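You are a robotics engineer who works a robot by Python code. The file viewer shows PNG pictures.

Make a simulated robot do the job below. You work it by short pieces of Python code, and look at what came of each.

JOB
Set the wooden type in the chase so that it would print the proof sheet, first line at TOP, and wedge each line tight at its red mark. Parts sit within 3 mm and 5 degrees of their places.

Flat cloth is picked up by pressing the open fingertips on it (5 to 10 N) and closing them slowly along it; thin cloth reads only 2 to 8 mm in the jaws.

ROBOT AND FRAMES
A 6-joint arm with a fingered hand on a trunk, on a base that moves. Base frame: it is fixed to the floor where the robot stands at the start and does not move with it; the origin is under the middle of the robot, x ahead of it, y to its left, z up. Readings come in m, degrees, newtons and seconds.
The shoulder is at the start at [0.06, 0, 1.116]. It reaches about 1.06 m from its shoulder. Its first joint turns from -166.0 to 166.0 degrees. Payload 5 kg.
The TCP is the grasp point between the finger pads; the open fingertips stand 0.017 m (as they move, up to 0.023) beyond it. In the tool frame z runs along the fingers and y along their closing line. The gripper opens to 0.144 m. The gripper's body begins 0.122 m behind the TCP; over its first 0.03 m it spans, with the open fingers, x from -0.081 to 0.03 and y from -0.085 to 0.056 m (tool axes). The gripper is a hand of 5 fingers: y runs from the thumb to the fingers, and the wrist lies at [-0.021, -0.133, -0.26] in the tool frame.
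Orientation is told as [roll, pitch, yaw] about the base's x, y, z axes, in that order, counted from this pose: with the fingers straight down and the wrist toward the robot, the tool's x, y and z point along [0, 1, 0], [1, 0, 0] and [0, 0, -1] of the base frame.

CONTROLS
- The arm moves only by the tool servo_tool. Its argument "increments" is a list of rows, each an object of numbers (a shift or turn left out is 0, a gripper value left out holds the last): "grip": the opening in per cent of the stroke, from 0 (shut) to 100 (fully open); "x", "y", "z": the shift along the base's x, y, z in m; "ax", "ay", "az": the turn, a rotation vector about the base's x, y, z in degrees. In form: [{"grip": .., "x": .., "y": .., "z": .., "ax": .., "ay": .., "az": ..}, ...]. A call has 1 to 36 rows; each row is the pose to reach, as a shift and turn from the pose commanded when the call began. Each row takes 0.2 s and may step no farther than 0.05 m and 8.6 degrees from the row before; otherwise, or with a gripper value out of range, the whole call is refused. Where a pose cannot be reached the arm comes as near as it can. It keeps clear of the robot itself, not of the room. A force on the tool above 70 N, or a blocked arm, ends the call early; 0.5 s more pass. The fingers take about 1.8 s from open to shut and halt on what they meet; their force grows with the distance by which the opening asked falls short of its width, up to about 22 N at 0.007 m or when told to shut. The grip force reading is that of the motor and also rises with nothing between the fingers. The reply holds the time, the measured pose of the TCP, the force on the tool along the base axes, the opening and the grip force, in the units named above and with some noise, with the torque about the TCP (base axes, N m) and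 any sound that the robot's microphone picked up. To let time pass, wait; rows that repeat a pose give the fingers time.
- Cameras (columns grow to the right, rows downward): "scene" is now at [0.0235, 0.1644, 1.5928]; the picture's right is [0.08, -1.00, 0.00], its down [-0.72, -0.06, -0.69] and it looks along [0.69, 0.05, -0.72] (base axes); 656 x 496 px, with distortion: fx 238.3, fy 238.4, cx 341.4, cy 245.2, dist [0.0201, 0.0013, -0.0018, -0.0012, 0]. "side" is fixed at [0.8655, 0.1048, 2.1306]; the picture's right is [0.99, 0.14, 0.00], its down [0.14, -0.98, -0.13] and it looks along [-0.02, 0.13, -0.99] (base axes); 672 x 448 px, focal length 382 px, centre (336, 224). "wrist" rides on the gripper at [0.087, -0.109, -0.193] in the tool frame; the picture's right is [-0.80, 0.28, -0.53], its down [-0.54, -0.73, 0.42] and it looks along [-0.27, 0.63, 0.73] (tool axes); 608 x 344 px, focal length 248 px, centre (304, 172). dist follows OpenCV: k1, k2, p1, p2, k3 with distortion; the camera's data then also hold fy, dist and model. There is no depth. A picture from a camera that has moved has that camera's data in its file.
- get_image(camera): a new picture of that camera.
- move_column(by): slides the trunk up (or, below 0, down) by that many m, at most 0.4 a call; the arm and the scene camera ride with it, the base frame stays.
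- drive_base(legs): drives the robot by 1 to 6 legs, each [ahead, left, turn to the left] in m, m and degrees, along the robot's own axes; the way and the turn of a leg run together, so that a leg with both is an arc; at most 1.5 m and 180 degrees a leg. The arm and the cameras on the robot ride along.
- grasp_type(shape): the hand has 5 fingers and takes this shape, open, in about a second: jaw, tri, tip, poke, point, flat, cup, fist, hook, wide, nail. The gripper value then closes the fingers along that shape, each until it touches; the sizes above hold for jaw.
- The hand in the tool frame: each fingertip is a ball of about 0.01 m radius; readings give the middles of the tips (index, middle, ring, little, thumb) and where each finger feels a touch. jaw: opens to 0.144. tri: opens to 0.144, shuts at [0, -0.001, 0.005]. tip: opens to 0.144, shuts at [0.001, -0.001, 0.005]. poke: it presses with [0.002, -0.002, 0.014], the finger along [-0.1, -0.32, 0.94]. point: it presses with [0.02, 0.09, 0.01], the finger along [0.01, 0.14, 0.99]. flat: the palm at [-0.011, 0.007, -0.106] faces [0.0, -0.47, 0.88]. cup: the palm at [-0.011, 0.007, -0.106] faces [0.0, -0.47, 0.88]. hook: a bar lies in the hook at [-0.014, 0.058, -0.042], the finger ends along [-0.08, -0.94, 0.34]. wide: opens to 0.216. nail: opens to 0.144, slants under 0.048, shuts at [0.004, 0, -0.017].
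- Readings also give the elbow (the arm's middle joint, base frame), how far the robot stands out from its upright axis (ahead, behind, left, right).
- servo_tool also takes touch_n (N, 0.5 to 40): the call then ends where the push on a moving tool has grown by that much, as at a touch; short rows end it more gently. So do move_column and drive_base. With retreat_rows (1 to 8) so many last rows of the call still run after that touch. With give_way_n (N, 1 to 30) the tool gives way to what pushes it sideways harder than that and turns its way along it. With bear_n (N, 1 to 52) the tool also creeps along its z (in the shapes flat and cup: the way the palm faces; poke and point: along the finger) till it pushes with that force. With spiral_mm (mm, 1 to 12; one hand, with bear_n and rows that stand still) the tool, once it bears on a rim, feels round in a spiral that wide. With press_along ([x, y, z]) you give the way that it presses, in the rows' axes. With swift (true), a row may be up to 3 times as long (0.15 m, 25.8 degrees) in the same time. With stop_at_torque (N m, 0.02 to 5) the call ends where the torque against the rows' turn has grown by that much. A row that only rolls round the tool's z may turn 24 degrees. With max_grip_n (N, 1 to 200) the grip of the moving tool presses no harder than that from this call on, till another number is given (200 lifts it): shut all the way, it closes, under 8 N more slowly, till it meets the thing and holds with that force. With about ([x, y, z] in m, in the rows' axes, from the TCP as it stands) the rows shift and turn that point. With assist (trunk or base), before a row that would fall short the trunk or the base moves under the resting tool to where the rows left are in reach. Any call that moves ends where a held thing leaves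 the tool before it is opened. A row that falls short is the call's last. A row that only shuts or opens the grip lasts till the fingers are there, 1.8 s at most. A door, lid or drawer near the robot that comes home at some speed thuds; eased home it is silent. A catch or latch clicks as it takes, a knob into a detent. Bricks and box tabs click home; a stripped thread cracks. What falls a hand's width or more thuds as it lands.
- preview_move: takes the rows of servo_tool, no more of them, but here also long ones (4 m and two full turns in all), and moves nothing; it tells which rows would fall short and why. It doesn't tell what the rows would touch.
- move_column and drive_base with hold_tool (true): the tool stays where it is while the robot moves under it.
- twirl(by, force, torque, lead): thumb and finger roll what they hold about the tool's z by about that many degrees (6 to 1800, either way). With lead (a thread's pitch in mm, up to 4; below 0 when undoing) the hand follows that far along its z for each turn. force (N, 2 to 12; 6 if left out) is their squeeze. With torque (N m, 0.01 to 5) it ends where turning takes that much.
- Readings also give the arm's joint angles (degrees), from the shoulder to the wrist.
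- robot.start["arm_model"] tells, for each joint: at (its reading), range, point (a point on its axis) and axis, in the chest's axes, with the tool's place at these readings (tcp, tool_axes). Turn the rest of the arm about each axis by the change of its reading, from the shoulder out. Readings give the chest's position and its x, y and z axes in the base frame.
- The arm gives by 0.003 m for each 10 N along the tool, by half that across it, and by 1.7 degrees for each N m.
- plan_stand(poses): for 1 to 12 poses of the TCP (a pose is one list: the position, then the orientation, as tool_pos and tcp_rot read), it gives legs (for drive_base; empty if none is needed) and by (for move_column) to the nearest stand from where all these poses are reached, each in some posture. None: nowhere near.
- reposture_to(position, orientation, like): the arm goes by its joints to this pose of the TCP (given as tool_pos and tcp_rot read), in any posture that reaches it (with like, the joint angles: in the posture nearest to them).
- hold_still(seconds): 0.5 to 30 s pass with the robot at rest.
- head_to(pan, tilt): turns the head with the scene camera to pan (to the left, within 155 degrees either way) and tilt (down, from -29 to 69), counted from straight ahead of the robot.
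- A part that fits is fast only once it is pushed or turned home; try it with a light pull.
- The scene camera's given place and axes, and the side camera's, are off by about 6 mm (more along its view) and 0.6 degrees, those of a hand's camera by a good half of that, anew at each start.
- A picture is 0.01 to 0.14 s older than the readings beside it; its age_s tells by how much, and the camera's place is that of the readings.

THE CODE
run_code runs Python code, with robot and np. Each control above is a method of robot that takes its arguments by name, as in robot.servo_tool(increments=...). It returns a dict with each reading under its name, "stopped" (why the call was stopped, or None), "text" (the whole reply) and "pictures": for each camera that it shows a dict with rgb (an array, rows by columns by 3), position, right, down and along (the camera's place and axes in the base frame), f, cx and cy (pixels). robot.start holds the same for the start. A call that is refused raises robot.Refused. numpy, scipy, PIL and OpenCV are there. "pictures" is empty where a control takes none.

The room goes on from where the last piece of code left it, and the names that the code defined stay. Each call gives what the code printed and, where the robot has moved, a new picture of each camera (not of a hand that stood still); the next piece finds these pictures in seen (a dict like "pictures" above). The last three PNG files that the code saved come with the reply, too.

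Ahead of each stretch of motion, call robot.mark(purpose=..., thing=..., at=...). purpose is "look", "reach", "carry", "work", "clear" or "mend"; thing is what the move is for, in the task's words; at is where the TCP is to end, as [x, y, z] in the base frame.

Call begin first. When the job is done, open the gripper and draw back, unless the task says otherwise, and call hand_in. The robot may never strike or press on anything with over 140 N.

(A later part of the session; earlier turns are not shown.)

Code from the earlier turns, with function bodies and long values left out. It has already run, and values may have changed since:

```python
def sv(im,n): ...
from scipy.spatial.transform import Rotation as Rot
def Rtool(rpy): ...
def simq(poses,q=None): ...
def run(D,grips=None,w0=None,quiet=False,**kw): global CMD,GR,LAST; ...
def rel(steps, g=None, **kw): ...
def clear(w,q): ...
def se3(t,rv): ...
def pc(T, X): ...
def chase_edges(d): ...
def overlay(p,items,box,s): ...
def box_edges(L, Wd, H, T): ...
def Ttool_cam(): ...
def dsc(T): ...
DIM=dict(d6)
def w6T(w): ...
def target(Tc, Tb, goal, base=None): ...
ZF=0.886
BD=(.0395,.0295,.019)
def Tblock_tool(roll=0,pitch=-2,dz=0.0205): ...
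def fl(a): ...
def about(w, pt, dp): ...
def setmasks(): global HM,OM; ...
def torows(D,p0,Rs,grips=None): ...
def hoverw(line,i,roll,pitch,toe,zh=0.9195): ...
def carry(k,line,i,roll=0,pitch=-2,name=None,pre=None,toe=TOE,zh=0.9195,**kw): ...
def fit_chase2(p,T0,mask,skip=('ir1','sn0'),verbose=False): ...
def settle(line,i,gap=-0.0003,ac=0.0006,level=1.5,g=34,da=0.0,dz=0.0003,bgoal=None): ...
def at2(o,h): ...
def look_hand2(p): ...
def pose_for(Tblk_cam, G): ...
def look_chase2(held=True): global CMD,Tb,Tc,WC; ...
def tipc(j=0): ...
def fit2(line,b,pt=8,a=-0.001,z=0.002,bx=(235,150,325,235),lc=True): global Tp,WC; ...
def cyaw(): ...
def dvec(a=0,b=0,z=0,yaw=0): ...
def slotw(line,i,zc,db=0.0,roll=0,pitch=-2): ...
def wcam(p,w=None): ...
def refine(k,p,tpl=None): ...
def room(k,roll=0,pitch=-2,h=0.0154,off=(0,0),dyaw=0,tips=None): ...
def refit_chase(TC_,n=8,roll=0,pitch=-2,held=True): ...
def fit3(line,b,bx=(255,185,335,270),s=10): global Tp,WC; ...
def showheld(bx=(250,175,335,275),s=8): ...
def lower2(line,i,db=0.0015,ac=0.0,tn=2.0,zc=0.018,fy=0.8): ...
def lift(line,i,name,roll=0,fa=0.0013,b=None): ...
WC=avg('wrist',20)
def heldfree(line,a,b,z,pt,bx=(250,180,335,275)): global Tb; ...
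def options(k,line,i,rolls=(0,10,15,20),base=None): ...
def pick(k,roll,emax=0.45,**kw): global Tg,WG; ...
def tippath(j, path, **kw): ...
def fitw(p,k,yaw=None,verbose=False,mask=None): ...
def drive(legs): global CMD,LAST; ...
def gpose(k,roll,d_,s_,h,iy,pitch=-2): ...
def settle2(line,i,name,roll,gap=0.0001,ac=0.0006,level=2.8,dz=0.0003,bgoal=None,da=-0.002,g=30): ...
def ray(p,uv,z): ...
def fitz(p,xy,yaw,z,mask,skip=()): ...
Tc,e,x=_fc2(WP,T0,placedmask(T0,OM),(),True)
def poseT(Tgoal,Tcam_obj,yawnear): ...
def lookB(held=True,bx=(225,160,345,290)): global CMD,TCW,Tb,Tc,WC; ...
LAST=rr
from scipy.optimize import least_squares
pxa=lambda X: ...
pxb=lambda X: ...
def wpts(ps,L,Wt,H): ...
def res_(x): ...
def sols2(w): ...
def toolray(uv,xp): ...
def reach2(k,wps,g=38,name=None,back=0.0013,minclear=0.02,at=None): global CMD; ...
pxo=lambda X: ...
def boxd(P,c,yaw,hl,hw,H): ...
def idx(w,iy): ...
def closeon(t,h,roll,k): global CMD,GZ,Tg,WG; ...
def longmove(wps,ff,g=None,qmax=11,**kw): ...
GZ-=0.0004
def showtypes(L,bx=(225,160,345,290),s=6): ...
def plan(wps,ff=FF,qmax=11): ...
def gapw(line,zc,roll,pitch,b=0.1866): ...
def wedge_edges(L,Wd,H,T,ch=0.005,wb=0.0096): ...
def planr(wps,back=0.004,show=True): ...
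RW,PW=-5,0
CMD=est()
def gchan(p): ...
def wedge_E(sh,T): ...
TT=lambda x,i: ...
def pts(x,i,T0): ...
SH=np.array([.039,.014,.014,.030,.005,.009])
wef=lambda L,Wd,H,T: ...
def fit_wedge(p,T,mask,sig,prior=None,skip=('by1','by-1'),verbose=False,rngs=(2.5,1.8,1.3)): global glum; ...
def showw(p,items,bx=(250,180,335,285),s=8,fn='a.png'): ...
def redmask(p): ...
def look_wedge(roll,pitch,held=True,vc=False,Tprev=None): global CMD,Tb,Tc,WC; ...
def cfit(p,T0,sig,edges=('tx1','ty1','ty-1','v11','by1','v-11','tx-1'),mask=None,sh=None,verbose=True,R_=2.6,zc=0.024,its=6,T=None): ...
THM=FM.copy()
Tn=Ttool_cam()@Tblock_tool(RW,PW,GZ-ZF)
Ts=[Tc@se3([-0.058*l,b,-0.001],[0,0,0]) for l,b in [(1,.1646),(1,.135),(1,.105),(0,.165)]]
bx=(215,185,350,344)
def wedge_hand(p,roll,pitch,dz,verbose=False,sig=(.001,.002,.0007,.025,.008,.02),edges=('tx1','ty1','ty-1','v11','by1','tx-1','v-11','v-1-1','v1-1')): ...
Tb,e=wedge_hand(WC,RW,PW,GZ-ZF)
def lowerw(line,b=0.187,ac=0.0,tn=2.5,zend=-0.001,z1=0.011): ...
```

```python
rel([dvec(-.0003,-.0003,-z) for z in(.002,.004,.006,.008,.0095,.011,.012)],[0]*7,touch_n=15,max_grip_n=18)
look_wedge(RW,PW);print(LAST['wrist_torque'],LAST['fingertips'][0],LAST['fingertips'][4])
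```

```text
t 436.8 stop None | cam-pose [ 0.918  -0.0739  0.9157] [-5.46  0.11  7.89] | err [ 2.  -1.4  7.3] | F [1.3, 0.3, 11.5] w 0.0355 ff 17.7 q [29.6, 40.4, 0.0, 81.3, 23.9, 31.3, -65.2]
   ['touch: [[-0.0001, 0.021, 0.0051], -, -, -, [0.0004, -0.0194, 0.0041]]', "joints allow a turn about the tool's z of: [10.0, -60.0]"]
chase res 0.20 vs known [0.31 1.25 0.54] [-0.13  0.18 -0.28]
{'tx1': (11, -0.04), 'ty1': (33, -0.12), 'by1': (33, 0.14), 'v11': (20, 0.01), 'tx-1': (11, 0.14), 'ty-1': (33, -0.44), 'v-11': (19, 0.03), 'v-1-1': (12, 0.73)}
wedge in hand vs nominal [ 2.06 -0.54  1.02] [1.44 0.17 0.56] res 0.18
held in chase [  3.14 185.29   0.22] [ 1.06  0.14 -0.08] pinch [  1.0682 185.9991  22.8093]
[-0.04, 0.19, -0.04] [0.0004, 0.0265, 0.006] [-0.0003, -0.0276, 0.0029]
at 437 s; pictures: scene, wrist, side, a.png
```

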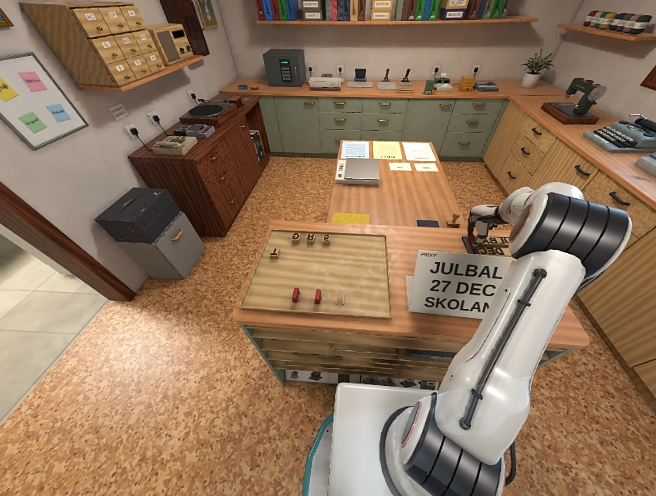

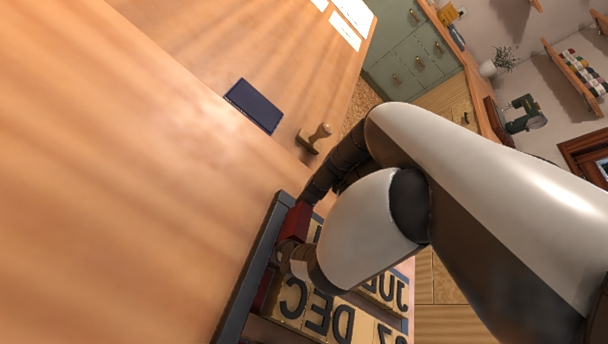

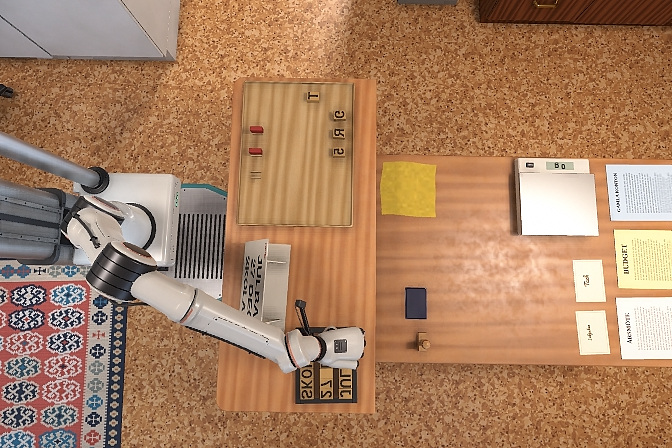

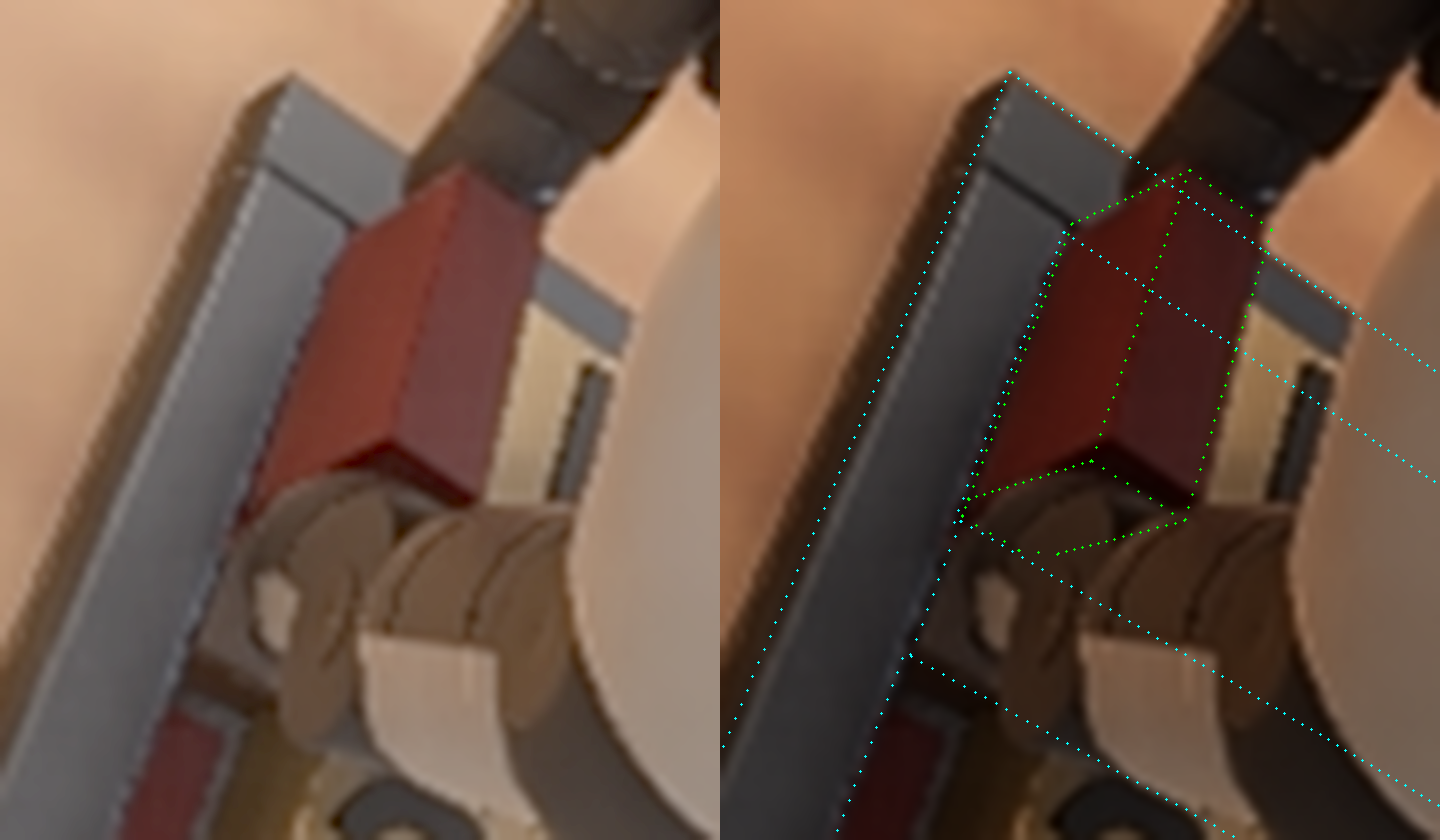

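```python
Tn=Ttool_cam()@Tblock_tool(RW,PW,GZ-ZF)
ims=[]
for pt_,dz_ in((0,.002),(3,.002),(5,.002)):
    Ti=Tn@se3([0.001,0,0.024+dz_],[0,np.radians(pt_),0])@se3([0,0,-.024],[0,0,0])
    T,e=cfit(WC,Tn,(.003,.002,.004,.025,.08,.02),edges=('tx1','ty1','ty-1','v11','tx-1','v-11'),R_=2.2,T=Ti,its=10)
    print(*dsc(np.linalg.inv(Tn)@T),dsc(np.linalg.inv(Tc)@T),e)
showw(WC,[(T,wedge_E(SH,T),(0,255,0)),(Tc,chase_edges(DIM),(0,255,255))],(260,190,325,265),11)
print(tipc(0),tipc(4))
```

```text
{'tx1': (11, 0.07), 'ty1': (33, -0.23), 'v11': (20, 0.12), 'tx-1': (11, 0.39), 'ty-1': (33, -0.22), 'v-11': (19, 0.14)}
[ 0.36 -0.03  3.38] [0.14 1.14 0.1 ] (array([  1.44, 185.83,   2.57]), array([-0.24,  1.1 , -0.54])) 0.26731139507272267
{'tx1': (11, 0.07), 'ty1': (33, -0.23), 'v11': (20, 0.12), 'tx-1': (11, 0.39), 'ty-1': (33, -0.22), 'v-11': (19, 0.14)}
[ 0.36 -0.03  3.38] [0.14 1.14 0.1 ] (array([  1.44, 185.83,   2.57]), array([-0.24,  1.1 , -0.54])) 0.26729106523633417
{'tx1': (11, 0.06), 'ty1': (33, -0.23), 'v11': (20, 0.12), 'tx-1': (11, 0.39), 'ty-1': (33, -0.22), 'v-11': (19, 0.14)}
[ 0.36 -0.03  3.38] [0.14 1.14 0.1 ] (array([  1.44, 185.83,   2.57]), array([-0.24,  1.1 , -0.54])) 0.2672709286378373
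[ 27.2405 185.9949  21.5927] [-26.8626 186.1881  24.7124]
at 437 s; pictures: a.png
```

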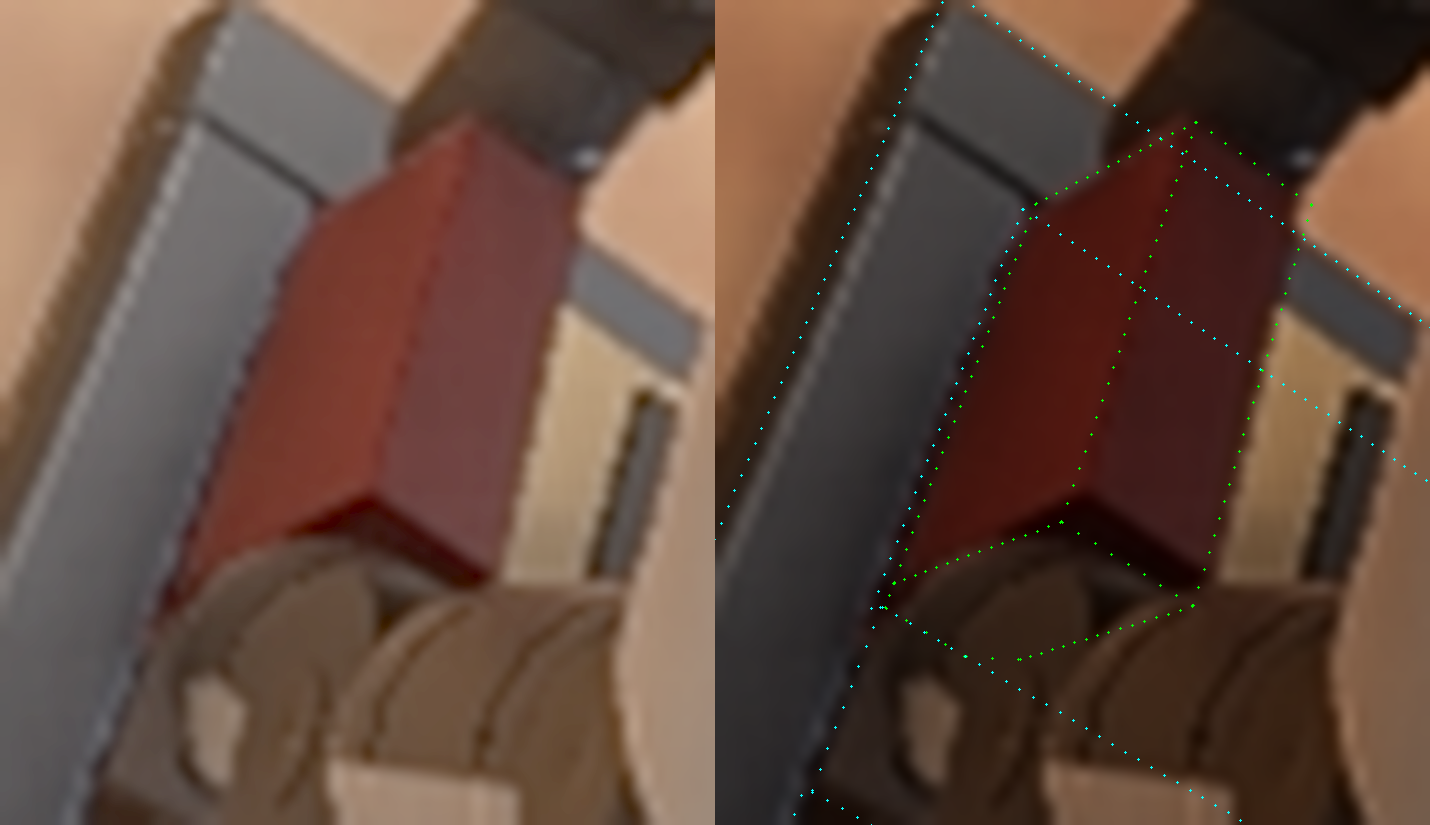

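```python
def px(c,bx,s): return np.array(c,float)/s+np.array(bx[:2])-0.5
uv=px([(470,115),(580,183),(372,495),(487,572)],(260,190),11)
Xc=np.array([[.02,.007,.03],[.02,-.007,.03],[-.02,.007,.03],[-.02,-.007,.03]])
C=se3([0,0,.024],[0,0,0]);Ci=np.linalg.inv(C)
mk=lambda x:Tn@C@se3(x[:3],x[3:6])@Ci
s_=least_squares(lambda x:np.r_[(pc(mk(x),Xc)-uv).ravel()/.3,x/[.003,.001,.006,.02,.2,.03]],np.zeros(6),x_scale=[.001]*3+[.02]*3)
T=mk(s_.x);print(np.round(s_.fun,1),dsc(np.linalg.inv(Tc)@T))
T,e=cfit(WC,Tn,(.003,.001,.006,.02,.2,.03),edges=('tx1','ty1','ty-1','v11','tx-1','v-11'),R_=1.6,T=T,its=8)
Q=np.linalg.inv(Tc)@T;print(dsc(Q),e)
print('foot ends',np.round((Q@[[.02,-.02],[0,0],[0,0],[1,1]])[:3].T*1e3,1),'top ends',np.round((Q@[[.02,-.02],[0,0],[.03,.03],[1,1]])[:3].T*1e3,1))
showw(WC,[(T,wedge_E(SH,T),(0,255,0)),(Tc,chase_edges(DIM),(0,255,255))],(260,190,325,265),11)
```

```text
[-0.5 -1.9  0.2  1.6 -2.  -0.4  2.   0.6  1.4 -1.2  0.   1.   0.5  0.8] (array([  3.14, 185.09,  -0.5 ]), array([0.81, 5.27, 0.78]))
{'tx1': (11, 0.05), 'ty1': (33, -0.04), 'v11': (20, 0.05), 'tx-1': (11, -0.01), 'ty-1': (33, -0.03), 'v-11': (20, 0.05)}
(array([ -0.58, 186.1 ,   3.24]), array([-0.23,  8.1 , -1.43])) 0.06068288198914357
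foot ends [[ 19.2 185.6   0.4]
 [-20.4 186.6   6.1]] top ends [[ 23.4 185.6  30.1]
 [-16.1 186.6  35.8]]
at 437 s; pictures: a.png
```

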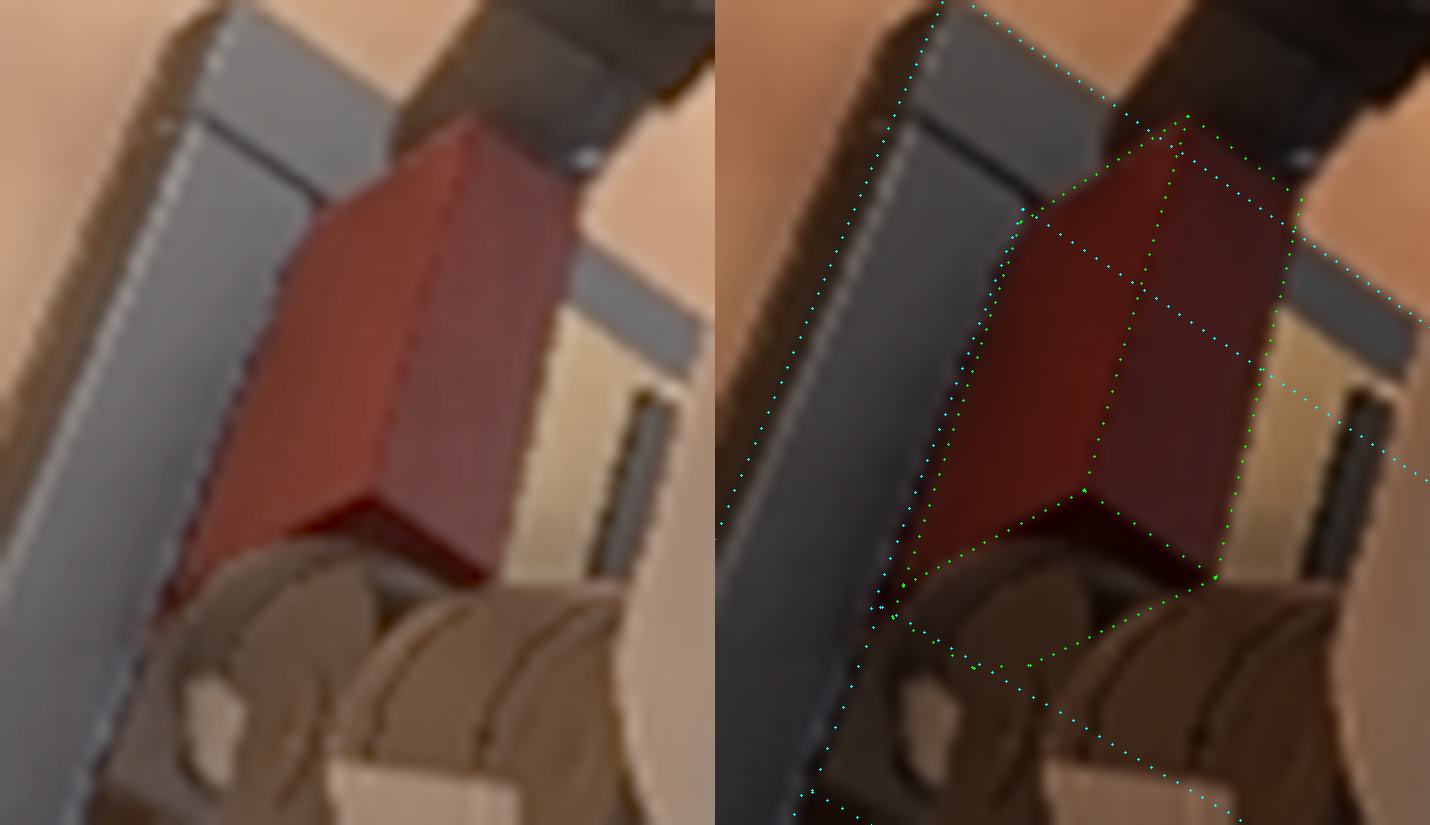

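```python
robot.mark(purpose='mend',thing='wedge',at=fl(CMD[:3]))
TbP=T.copy()
def wedge_free(p,Ti,roll,pitch,verbose=True):
    Tn=Ttool_cam()@Tblock_tool(roll,pitch,GZ-ZF);best=None
    for dp in(0,-3,3,-6):
        T1=Ti@se3([0,0,.03],[0,np.radians(dp),0])@se3([0,0,-.03],[0,0,0])
        T,e=cfit(p,Tn,(.003,.0015,.006,.025,.2,.03),edges=('tx1','ty1','ty-1','v11','tx-1','v-11'),R_=2.0,T=T1,its=7,verbose=False)
        T,e=cfit(p,Tn,(.003,.0015,.006,.025,.2,.03),edges=('tx1','ty1','ty-1','v11','tx-1','v-11'),R_=1.6,T=T,its=4,verbose=False)
        if best is None or e<best[1]: best=(T,e)
    T,e=best;Q=np.linalg.inv(Tc)@T;print('wedge',dsc(Q),round(e,3))
    print('   foot ends',np.round((Q@[[.02,-.02],[0,0],[0,0],[1,1]])[:3].T*1e3,1).tolist(),'top ends',np.round((Q@[[.02,-.02],[0,0],[.03,.03],[1,1]])[:3].T*1e3,1).tolist())
    showw(p,[(T,wedge_E(SH,T),(0,255,0)),(Tc,chase_edges(DIM),(0,255,255))],(260,190,325,265),11);return T
# the robot's own aim lies 7.3 mm under the measured pose; CMD is the measured pose
rel([dvec(0,0,.004),dvec(.0005,0,.008),dvec(.001,0,.0105),dvec(.001,0,.0105),dvec(.001,0,.0105)])
look_wedge(RW,PW,held=False);Tb=wedge_free(WC,TbP,RW,PW);print(LAST['wrist_torque'],tipc(0),tipc(4))
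```

```text
t 437.9 stop None | cam-pose [ 0.918  -0.0731  0.919 ] [-5.27 -0.19  7.98] | err [-1.5  0.3 -7.3] | F [-0.8, -0.2, -0.2] w 0.0349 ff 18.0 q [29.7, 40.0, 0.0, 81.6, 24.6, 31.5, -65.8]
   ['mean force: [0.36, -0.18, -0.24]', 'touch: [[0.0004, 0.0196, 0.0049], -, -, -, [-0.0005, -0.02, 0.0036]]', "joints allow a turn about the tool's z of: [10.0, -60.0]"]
chase res 0.14 vs known [-0.34  1.15  0.67] [-0.11  0.19 -0.19]
wedge (array([  0.32, 186.63,   4.99]), array([-0.42,  6.31, -1.72])) 0.064
   foot ends [[20.2, 186.0, 2.8], [-19.6, 187.2, 7.2]] top ends [[23.5, 186.2, 32.6], [-16.3, 187.3, 37.0]]
[0.0, 0.02, 0.01] [ 27.7978 186.6203  24.6119] [-25.7077 187.9837  27.3343]
at 438 s; pictures: scene, wrist, side, a.png
```

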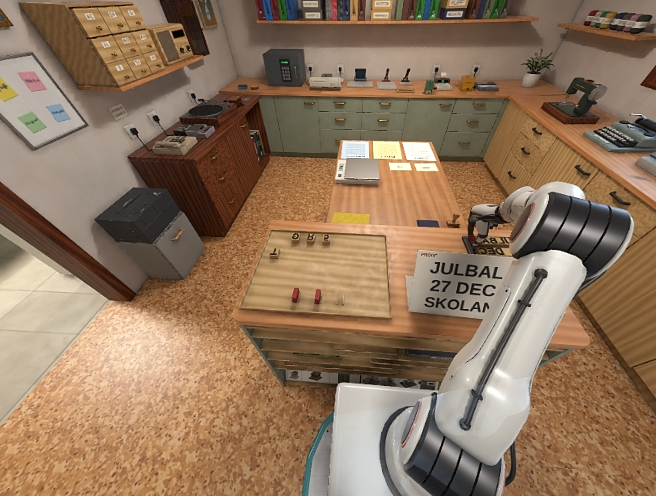

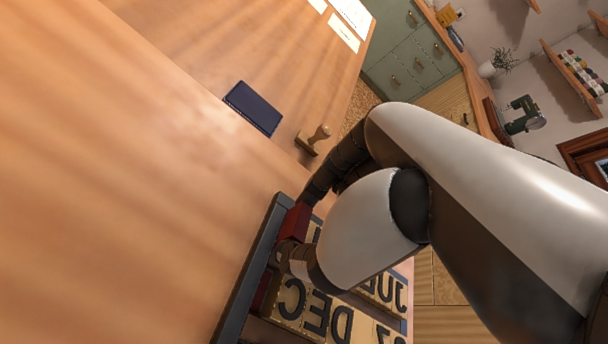

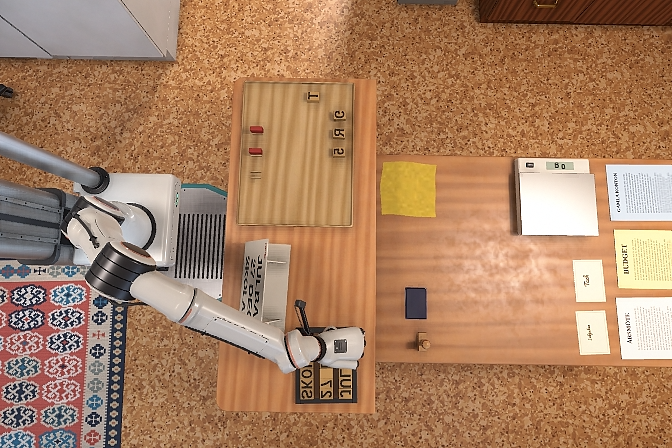

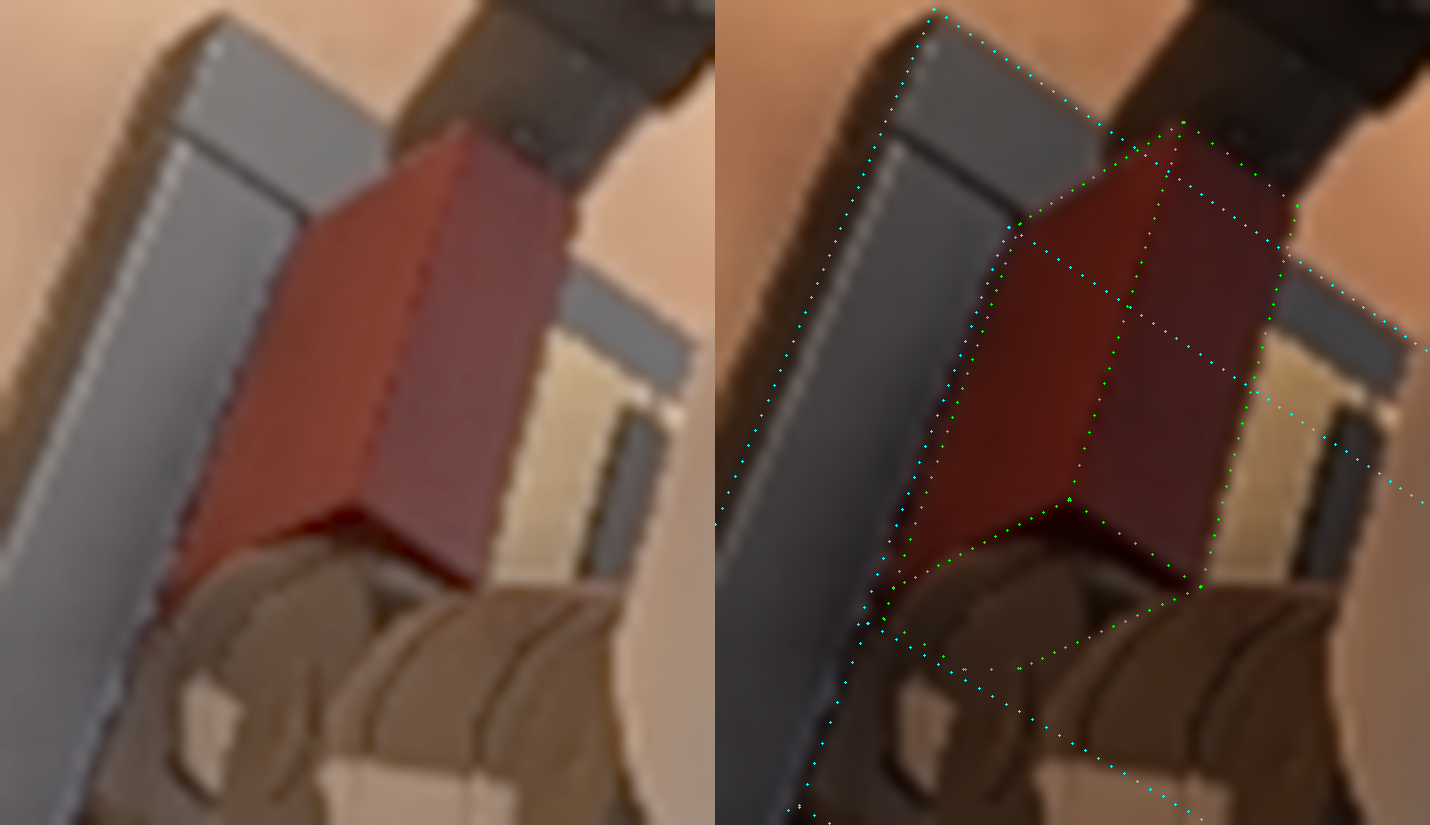

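```python
def chase2w(a,b,z): return (w6T(CMD)@np.linalg.inv(Ttool_cam())@Tc@np.r_[np.array([a,b,z])/1e3,1])[:3]
Pv=chase2w(20.5,186,4)
D=np.array([about(CMD,Pv,dp)+dvec(a_,0,z_) for dp,a_,z_ in((-0.3,.0007,0),(-1.5,.001,0),(-3,.001,0),(-4.3,.001,-.0003),(-5,.001,-.0013),(-5,.0009,-.0025),(-5,.0008,-.0037))])
Q,E=simq([(w_[:3],Rtool(w_[3:])) for w_ in D]);print(E.max(),min(clear(w_,q) for w_,q in zip(D,Q)))
run(D,None,touch_n=5)
look_wedge(RW,PW,held=False);Tb=wedge_free(WC,Tb,RW,PW);print(LAST['wrist_torque'],tipc(0),tipc(4))
```

```text
6.442404472704247e-05 (np.float64(0.0583606626709896), 'arm4')
t 439.7 stop stopped in row 6: the force on the tool changed by as much as was asked; the commanded pose now lies on the row's line, as far along as the tool got | cam-pose [ 0.9168 -0.0723  0.918 ] [-5.19 -4.86  7.95] | err [-0.1  0.8  4.6] | F [0.0, 0.1, 1.0] w 0.0349 ff 17.8 q [30.9, 38.2, 0.0, 86.5, 41.1, 27.0, -79.8]
   ['touch: [[0.0003, 0.0205, 0.0053], -, -, -, [0.0004, -0.0199, 0.0048]]', "joints allow a turn about the tool's z of: [10.0, -70.0]", "stopped in row 6: the force on the tool changed by as much as was asked; the commanded pose now lies on the row's line, as far along as the tool got"]
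chase res 0.10 vs known [-0.2   1.84 -0.18] [-0.31  0.18 -0.1 ]
wedge (array([  0.39, 186.04,   5.55]), array([-0.2 ,  1.88, -1.51])) 0.056
   foot ends [[20.4, 185.5, 4.9], [-19.6, 186.6, 6.2]] top ends [[21.4, 185.6, 34.9], [-18.6, 186.6, 36.2]]
[0.01, 0.02, 0.02] [ 26.4258 185.9824  26.9142] [-26.6352 186.4093  25.3026]
at 440 s; pictures: scene, wrist, side, a.png
```

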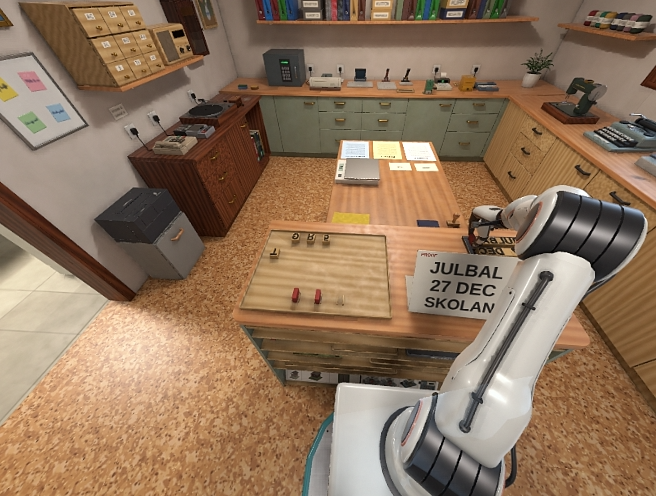

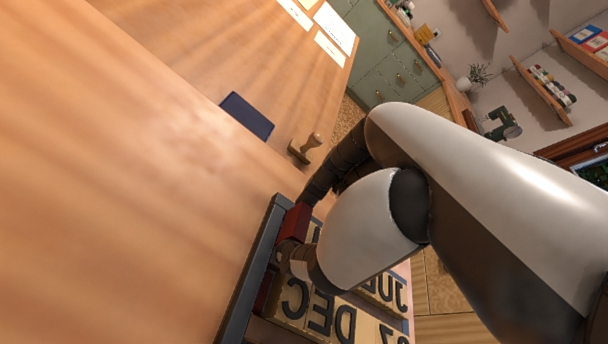

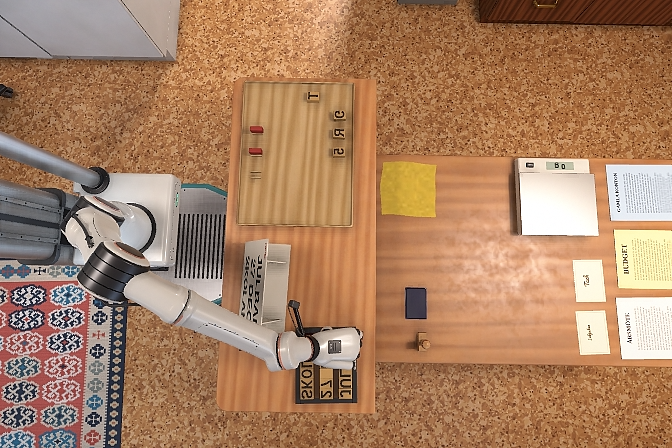

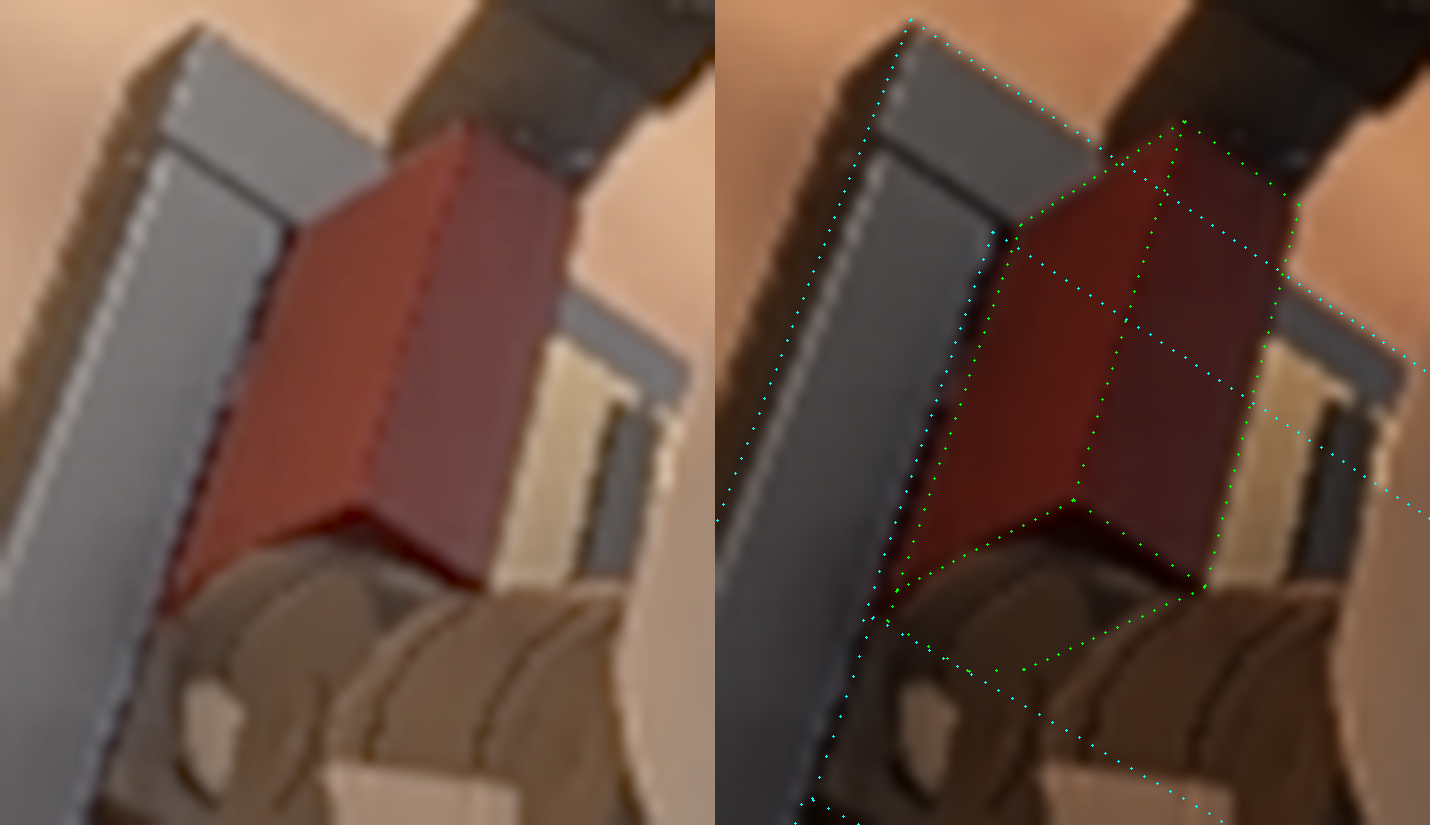

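```python
Pv=chase2w(-19.6,186,6.2)
D=np.array([about(CMD,Pv,dp)+dvec(a_,.0003,z_,yw) for dp,a_,z_,yw in((1,.0003,.0008,.4),(2,.0012,.0008,.8),(2,.0021,.0008,.8),(2,.0028,.0008,.8),(2,.0028,.0008,.8),(2,.0028,.0008,.8))])
run(D,None,touch_n=3.5)
look_wedge(RW,PW,held=False);Tb=wedge_free(WC,Tb,RW,PW);print(LAST['wrist_torque'],tipc(0),tipc(4))
```

```text
t 441.1 stop None | cam-pose [ 0.9208 -0.0714  0.9174] [-5.02 -2.87  8.87] | err [ 0.5  0.8 -0.9] | F [-0.2, -0.3, -0.6] w 0.035 ff 18.2 q [30.4, 39.4, 0.0, 83.6, 33.8, 29.5, -74.4]
   ['mean force: [-0.39, -0.07, -0.02]', 'touch: [[-0.0004, 0.0202, 0.0053], -, -, -, [-0.0005, -0.0191, 0.0039]]', "joints allow a turn about the tool's z of: [10.0, -60.0]"]
chase res 0.13 vs known [0.13 1.98 0.08] [-0.14  0.17  0.07]
wedge (array([  3.08, 186.44,   4.7 ]), array([-0.03,  3.93, -0.24])) 0.062
   foot ends [[23.0, 186.4, 3.3], [-16.9, 186.5, 6.1]] top ends [[25.1, 186.4, 33.3], [-14.8, 186.5, 36.0]]
[0.01, 0.04, 0.01] [ 30.0254 186.7688  25.1559] [-23.0384 185.3527  24.9609]
at 441 s; pictures: scene, wrist, side, a.png
```

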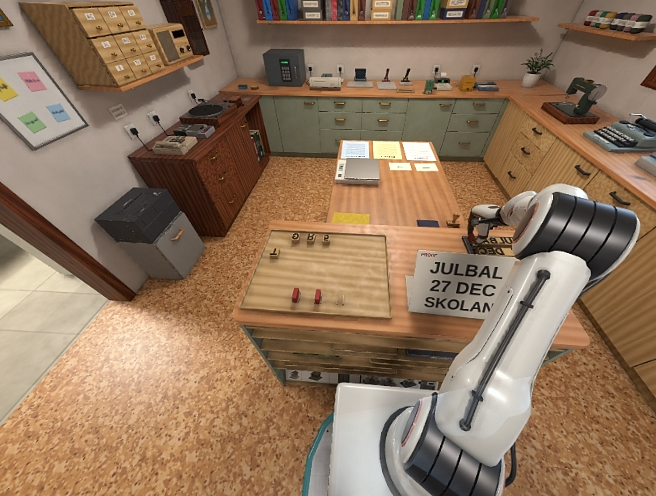

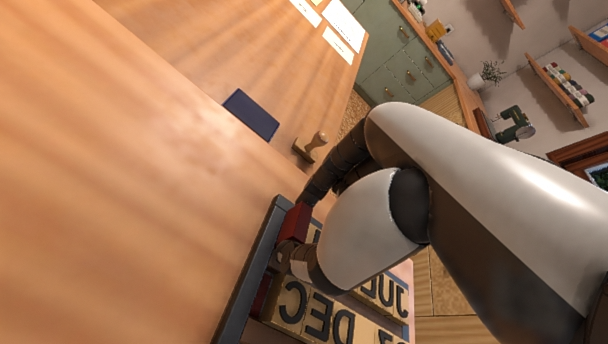

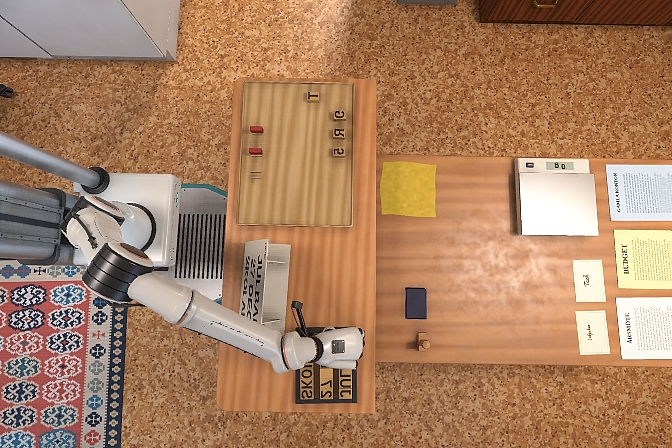

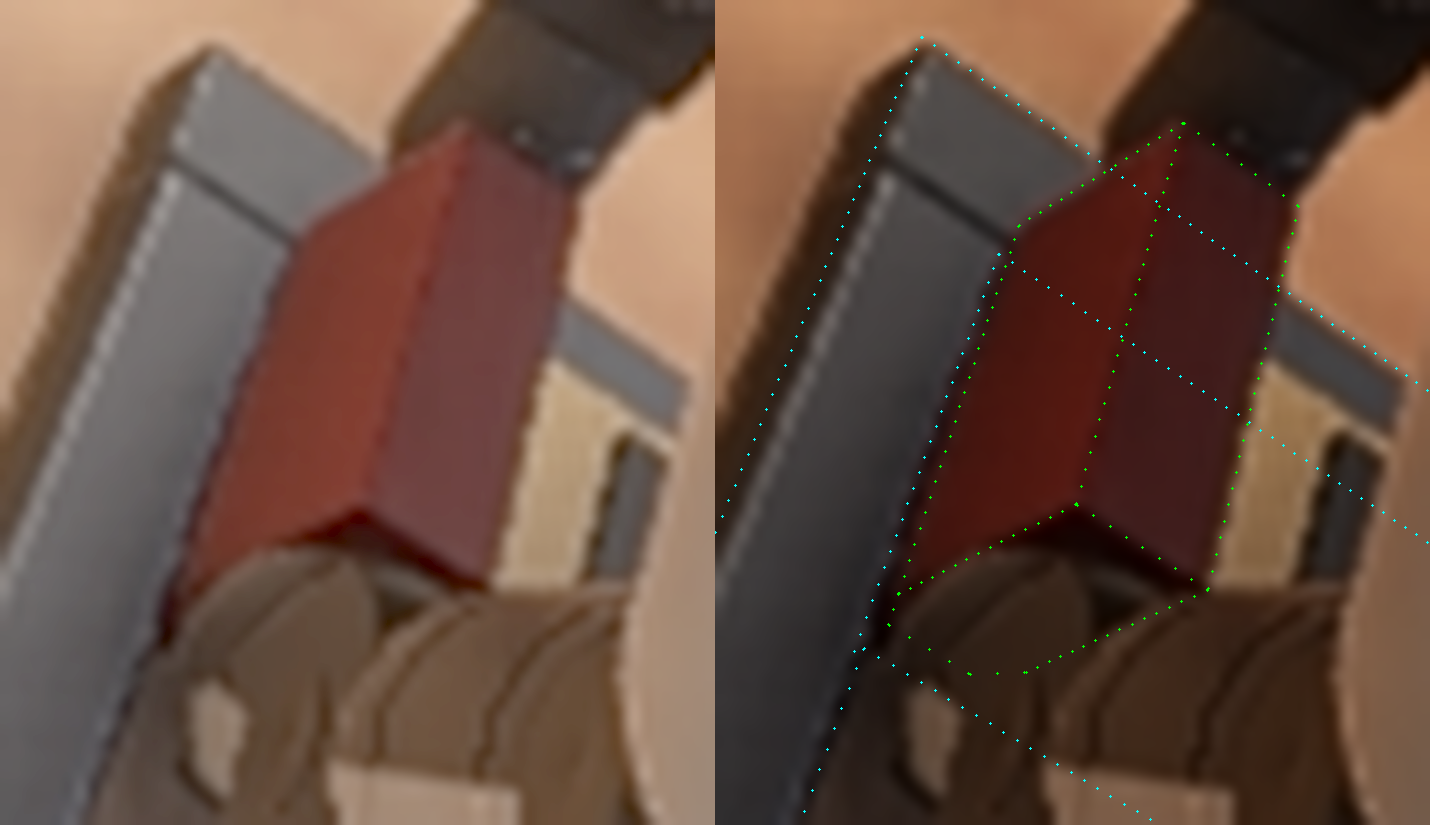

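```python
Pv=chase2w(23,186,3.3)
D=np.array([about(CMD,Pv,dp)+dvec(a_,0,z_) for dp,a_,z_ in((0,-.0002,-.001),(-.3,-.0003,-.002),(-1,-.0003,-.003),(-1.8,-.0003,-.004),(-2.4,-.0003,-.005))])
run(D,None,touch_n=4)
look_wedge(RW,PW,held=False);Tb=wedge_free(WC,Tb,RW,PW);print(LAST['wrist_torque'],tipc(0),tipc(4))
```

```text
t 442.7 stop stopped in row 5: the force on the tool changed by as much as was asked; the commanded pose now lies on the row's line, as far along as the tool got | cam-pose [ 0.9192 -0.0734  0.9141] [-5.03 -4.97  8.74] | err [-0.  -1.2  2.5] | F [0.0, -1.7, -0.8] w 0.0335 ff 17.6 q [30.9, 38.9, 0.0, 86.0, 41.9, 27.3, -81.2]
   ['touch: [[0.0004, 0.0188, 0.0049], -, -, -, [-0.001, -0.0203, 0.0043]]', "joints allow a turn about the tool's z of: [10.0, -70.0]", "stopped in row 5: the force on the tool changed by as much as was asked; the commanded pose now lies on the row's line, as far along as the tool got"]
chase res 0.08 vs known [-0.51  0.53 -0.43] [-0.11  0.17  0.02]
wedge (array([  1.66, 185.93,   1.91]), array([-1.37,  1.6 ,  0.73])) 0.071
   foot ends [[21.7, 186.2, 1.4], [-18.3, 185.7, 2.5]] top ends [[22.5, 186.9, 31.3], [-17.5, 186.4, 32.5]]
[-0.01, -0.01, -0.01] [ 28.5694 186.3138  24.1097] [-25.1978 185.2477  20.2053]
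at 443 s; pictures: scene, wrist, side, a.png
```

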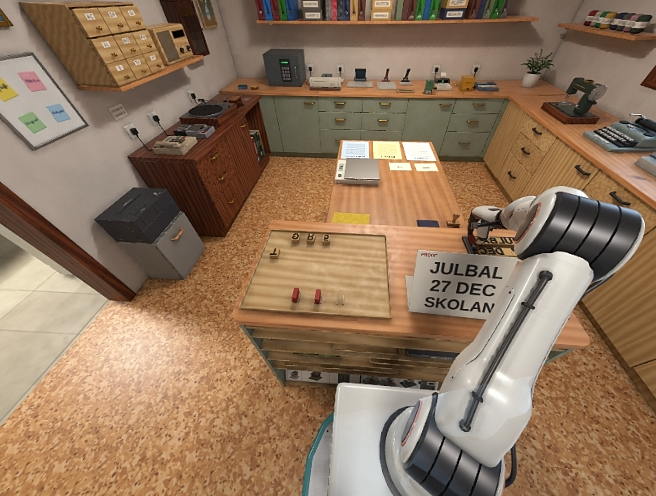

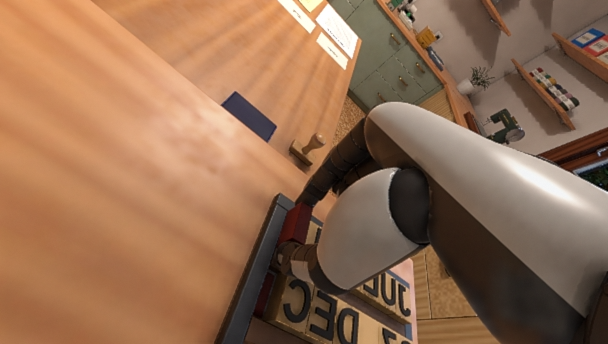

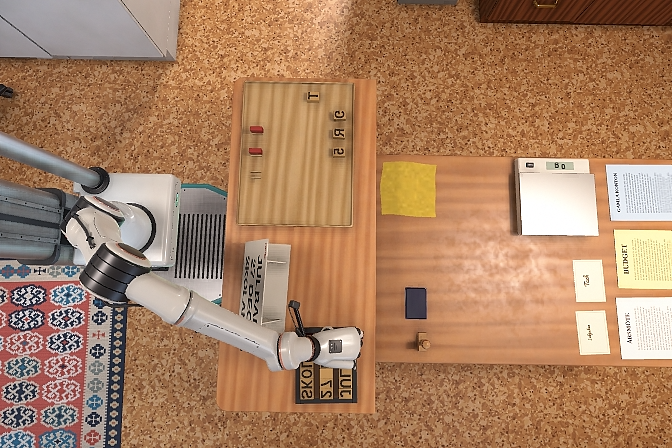

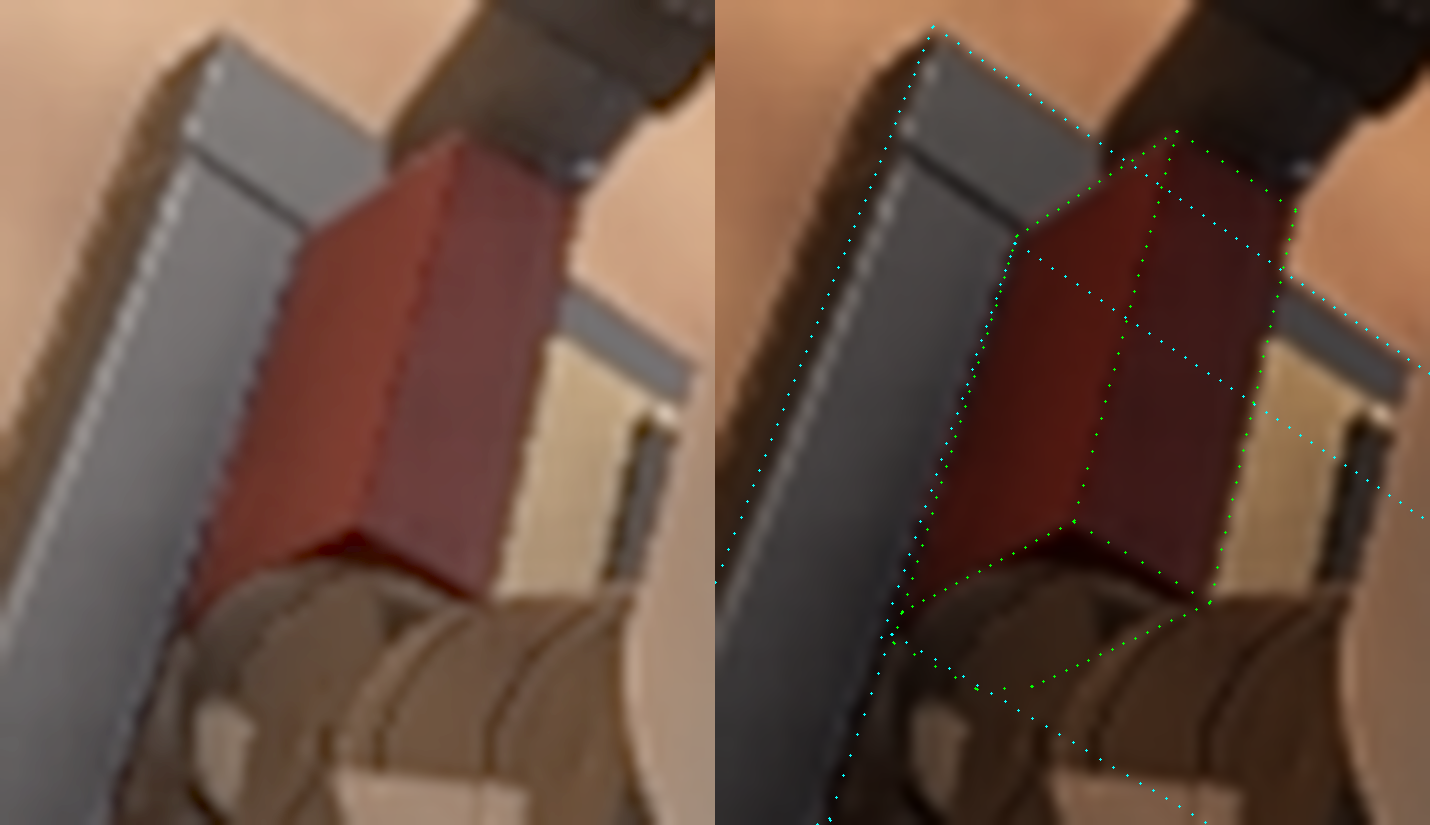

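```python
robot.mark(purpose='work',thing='wedge',at=fl(CMD[:3]+dvec(.034,0,.012)[:3]))
rel([np.zeros(6)],[33])
print(LAST['fingertips'][0],LAST['fingertips'][4])
look_wedge(RW,PW,held=False);Tb=wedge_free(WC,Tb,RW,PW);print(tipc(0),tipc(4))
```

```text
t 444.2 stop None | cam-pose [ 0.9198 -0.0719  0.917 ] [-5.16 -4.99  8.74] | err [0.7 1.8 3.2] | F [3.7, 1.1, 2.2] w 0.0474 ff 0.1 q [30.8, 38.9, 0.0, 85.8, 41.7, 27.4, -81.1]
   ['mean force: [0.98, -0.05, 1.06]', 'touch: [-, -, -, -, [-0.008, -0.041, 0.0089]]', "joints allow a turn about the tool's z of: [10.0, -70.0]"]
[-0.0003, 0.0353, 0.0062] [0.0, -0.0342, 0.0041]
chase res 0.13 vs known [-0.73  1.18  1.12] [-0.25  0.13 -0.03]
wedge (array([ -0.23, 186.14,   0.7 ]), array([ 0.26,  2.64, -0.15])) 0.115
   foot ends [[19.7, 186.1, -0.2], [-20.2, 186.2, 1.6]] top ends [[21.1, 185.9, 29.7], [-18.8, 186.1, 31.6]]
[ 39.0442 186.5542  24.8394] [-30.3653 187.0213  20.7351]
at 444 s; pictures: scene, wrist, side, a.png
```

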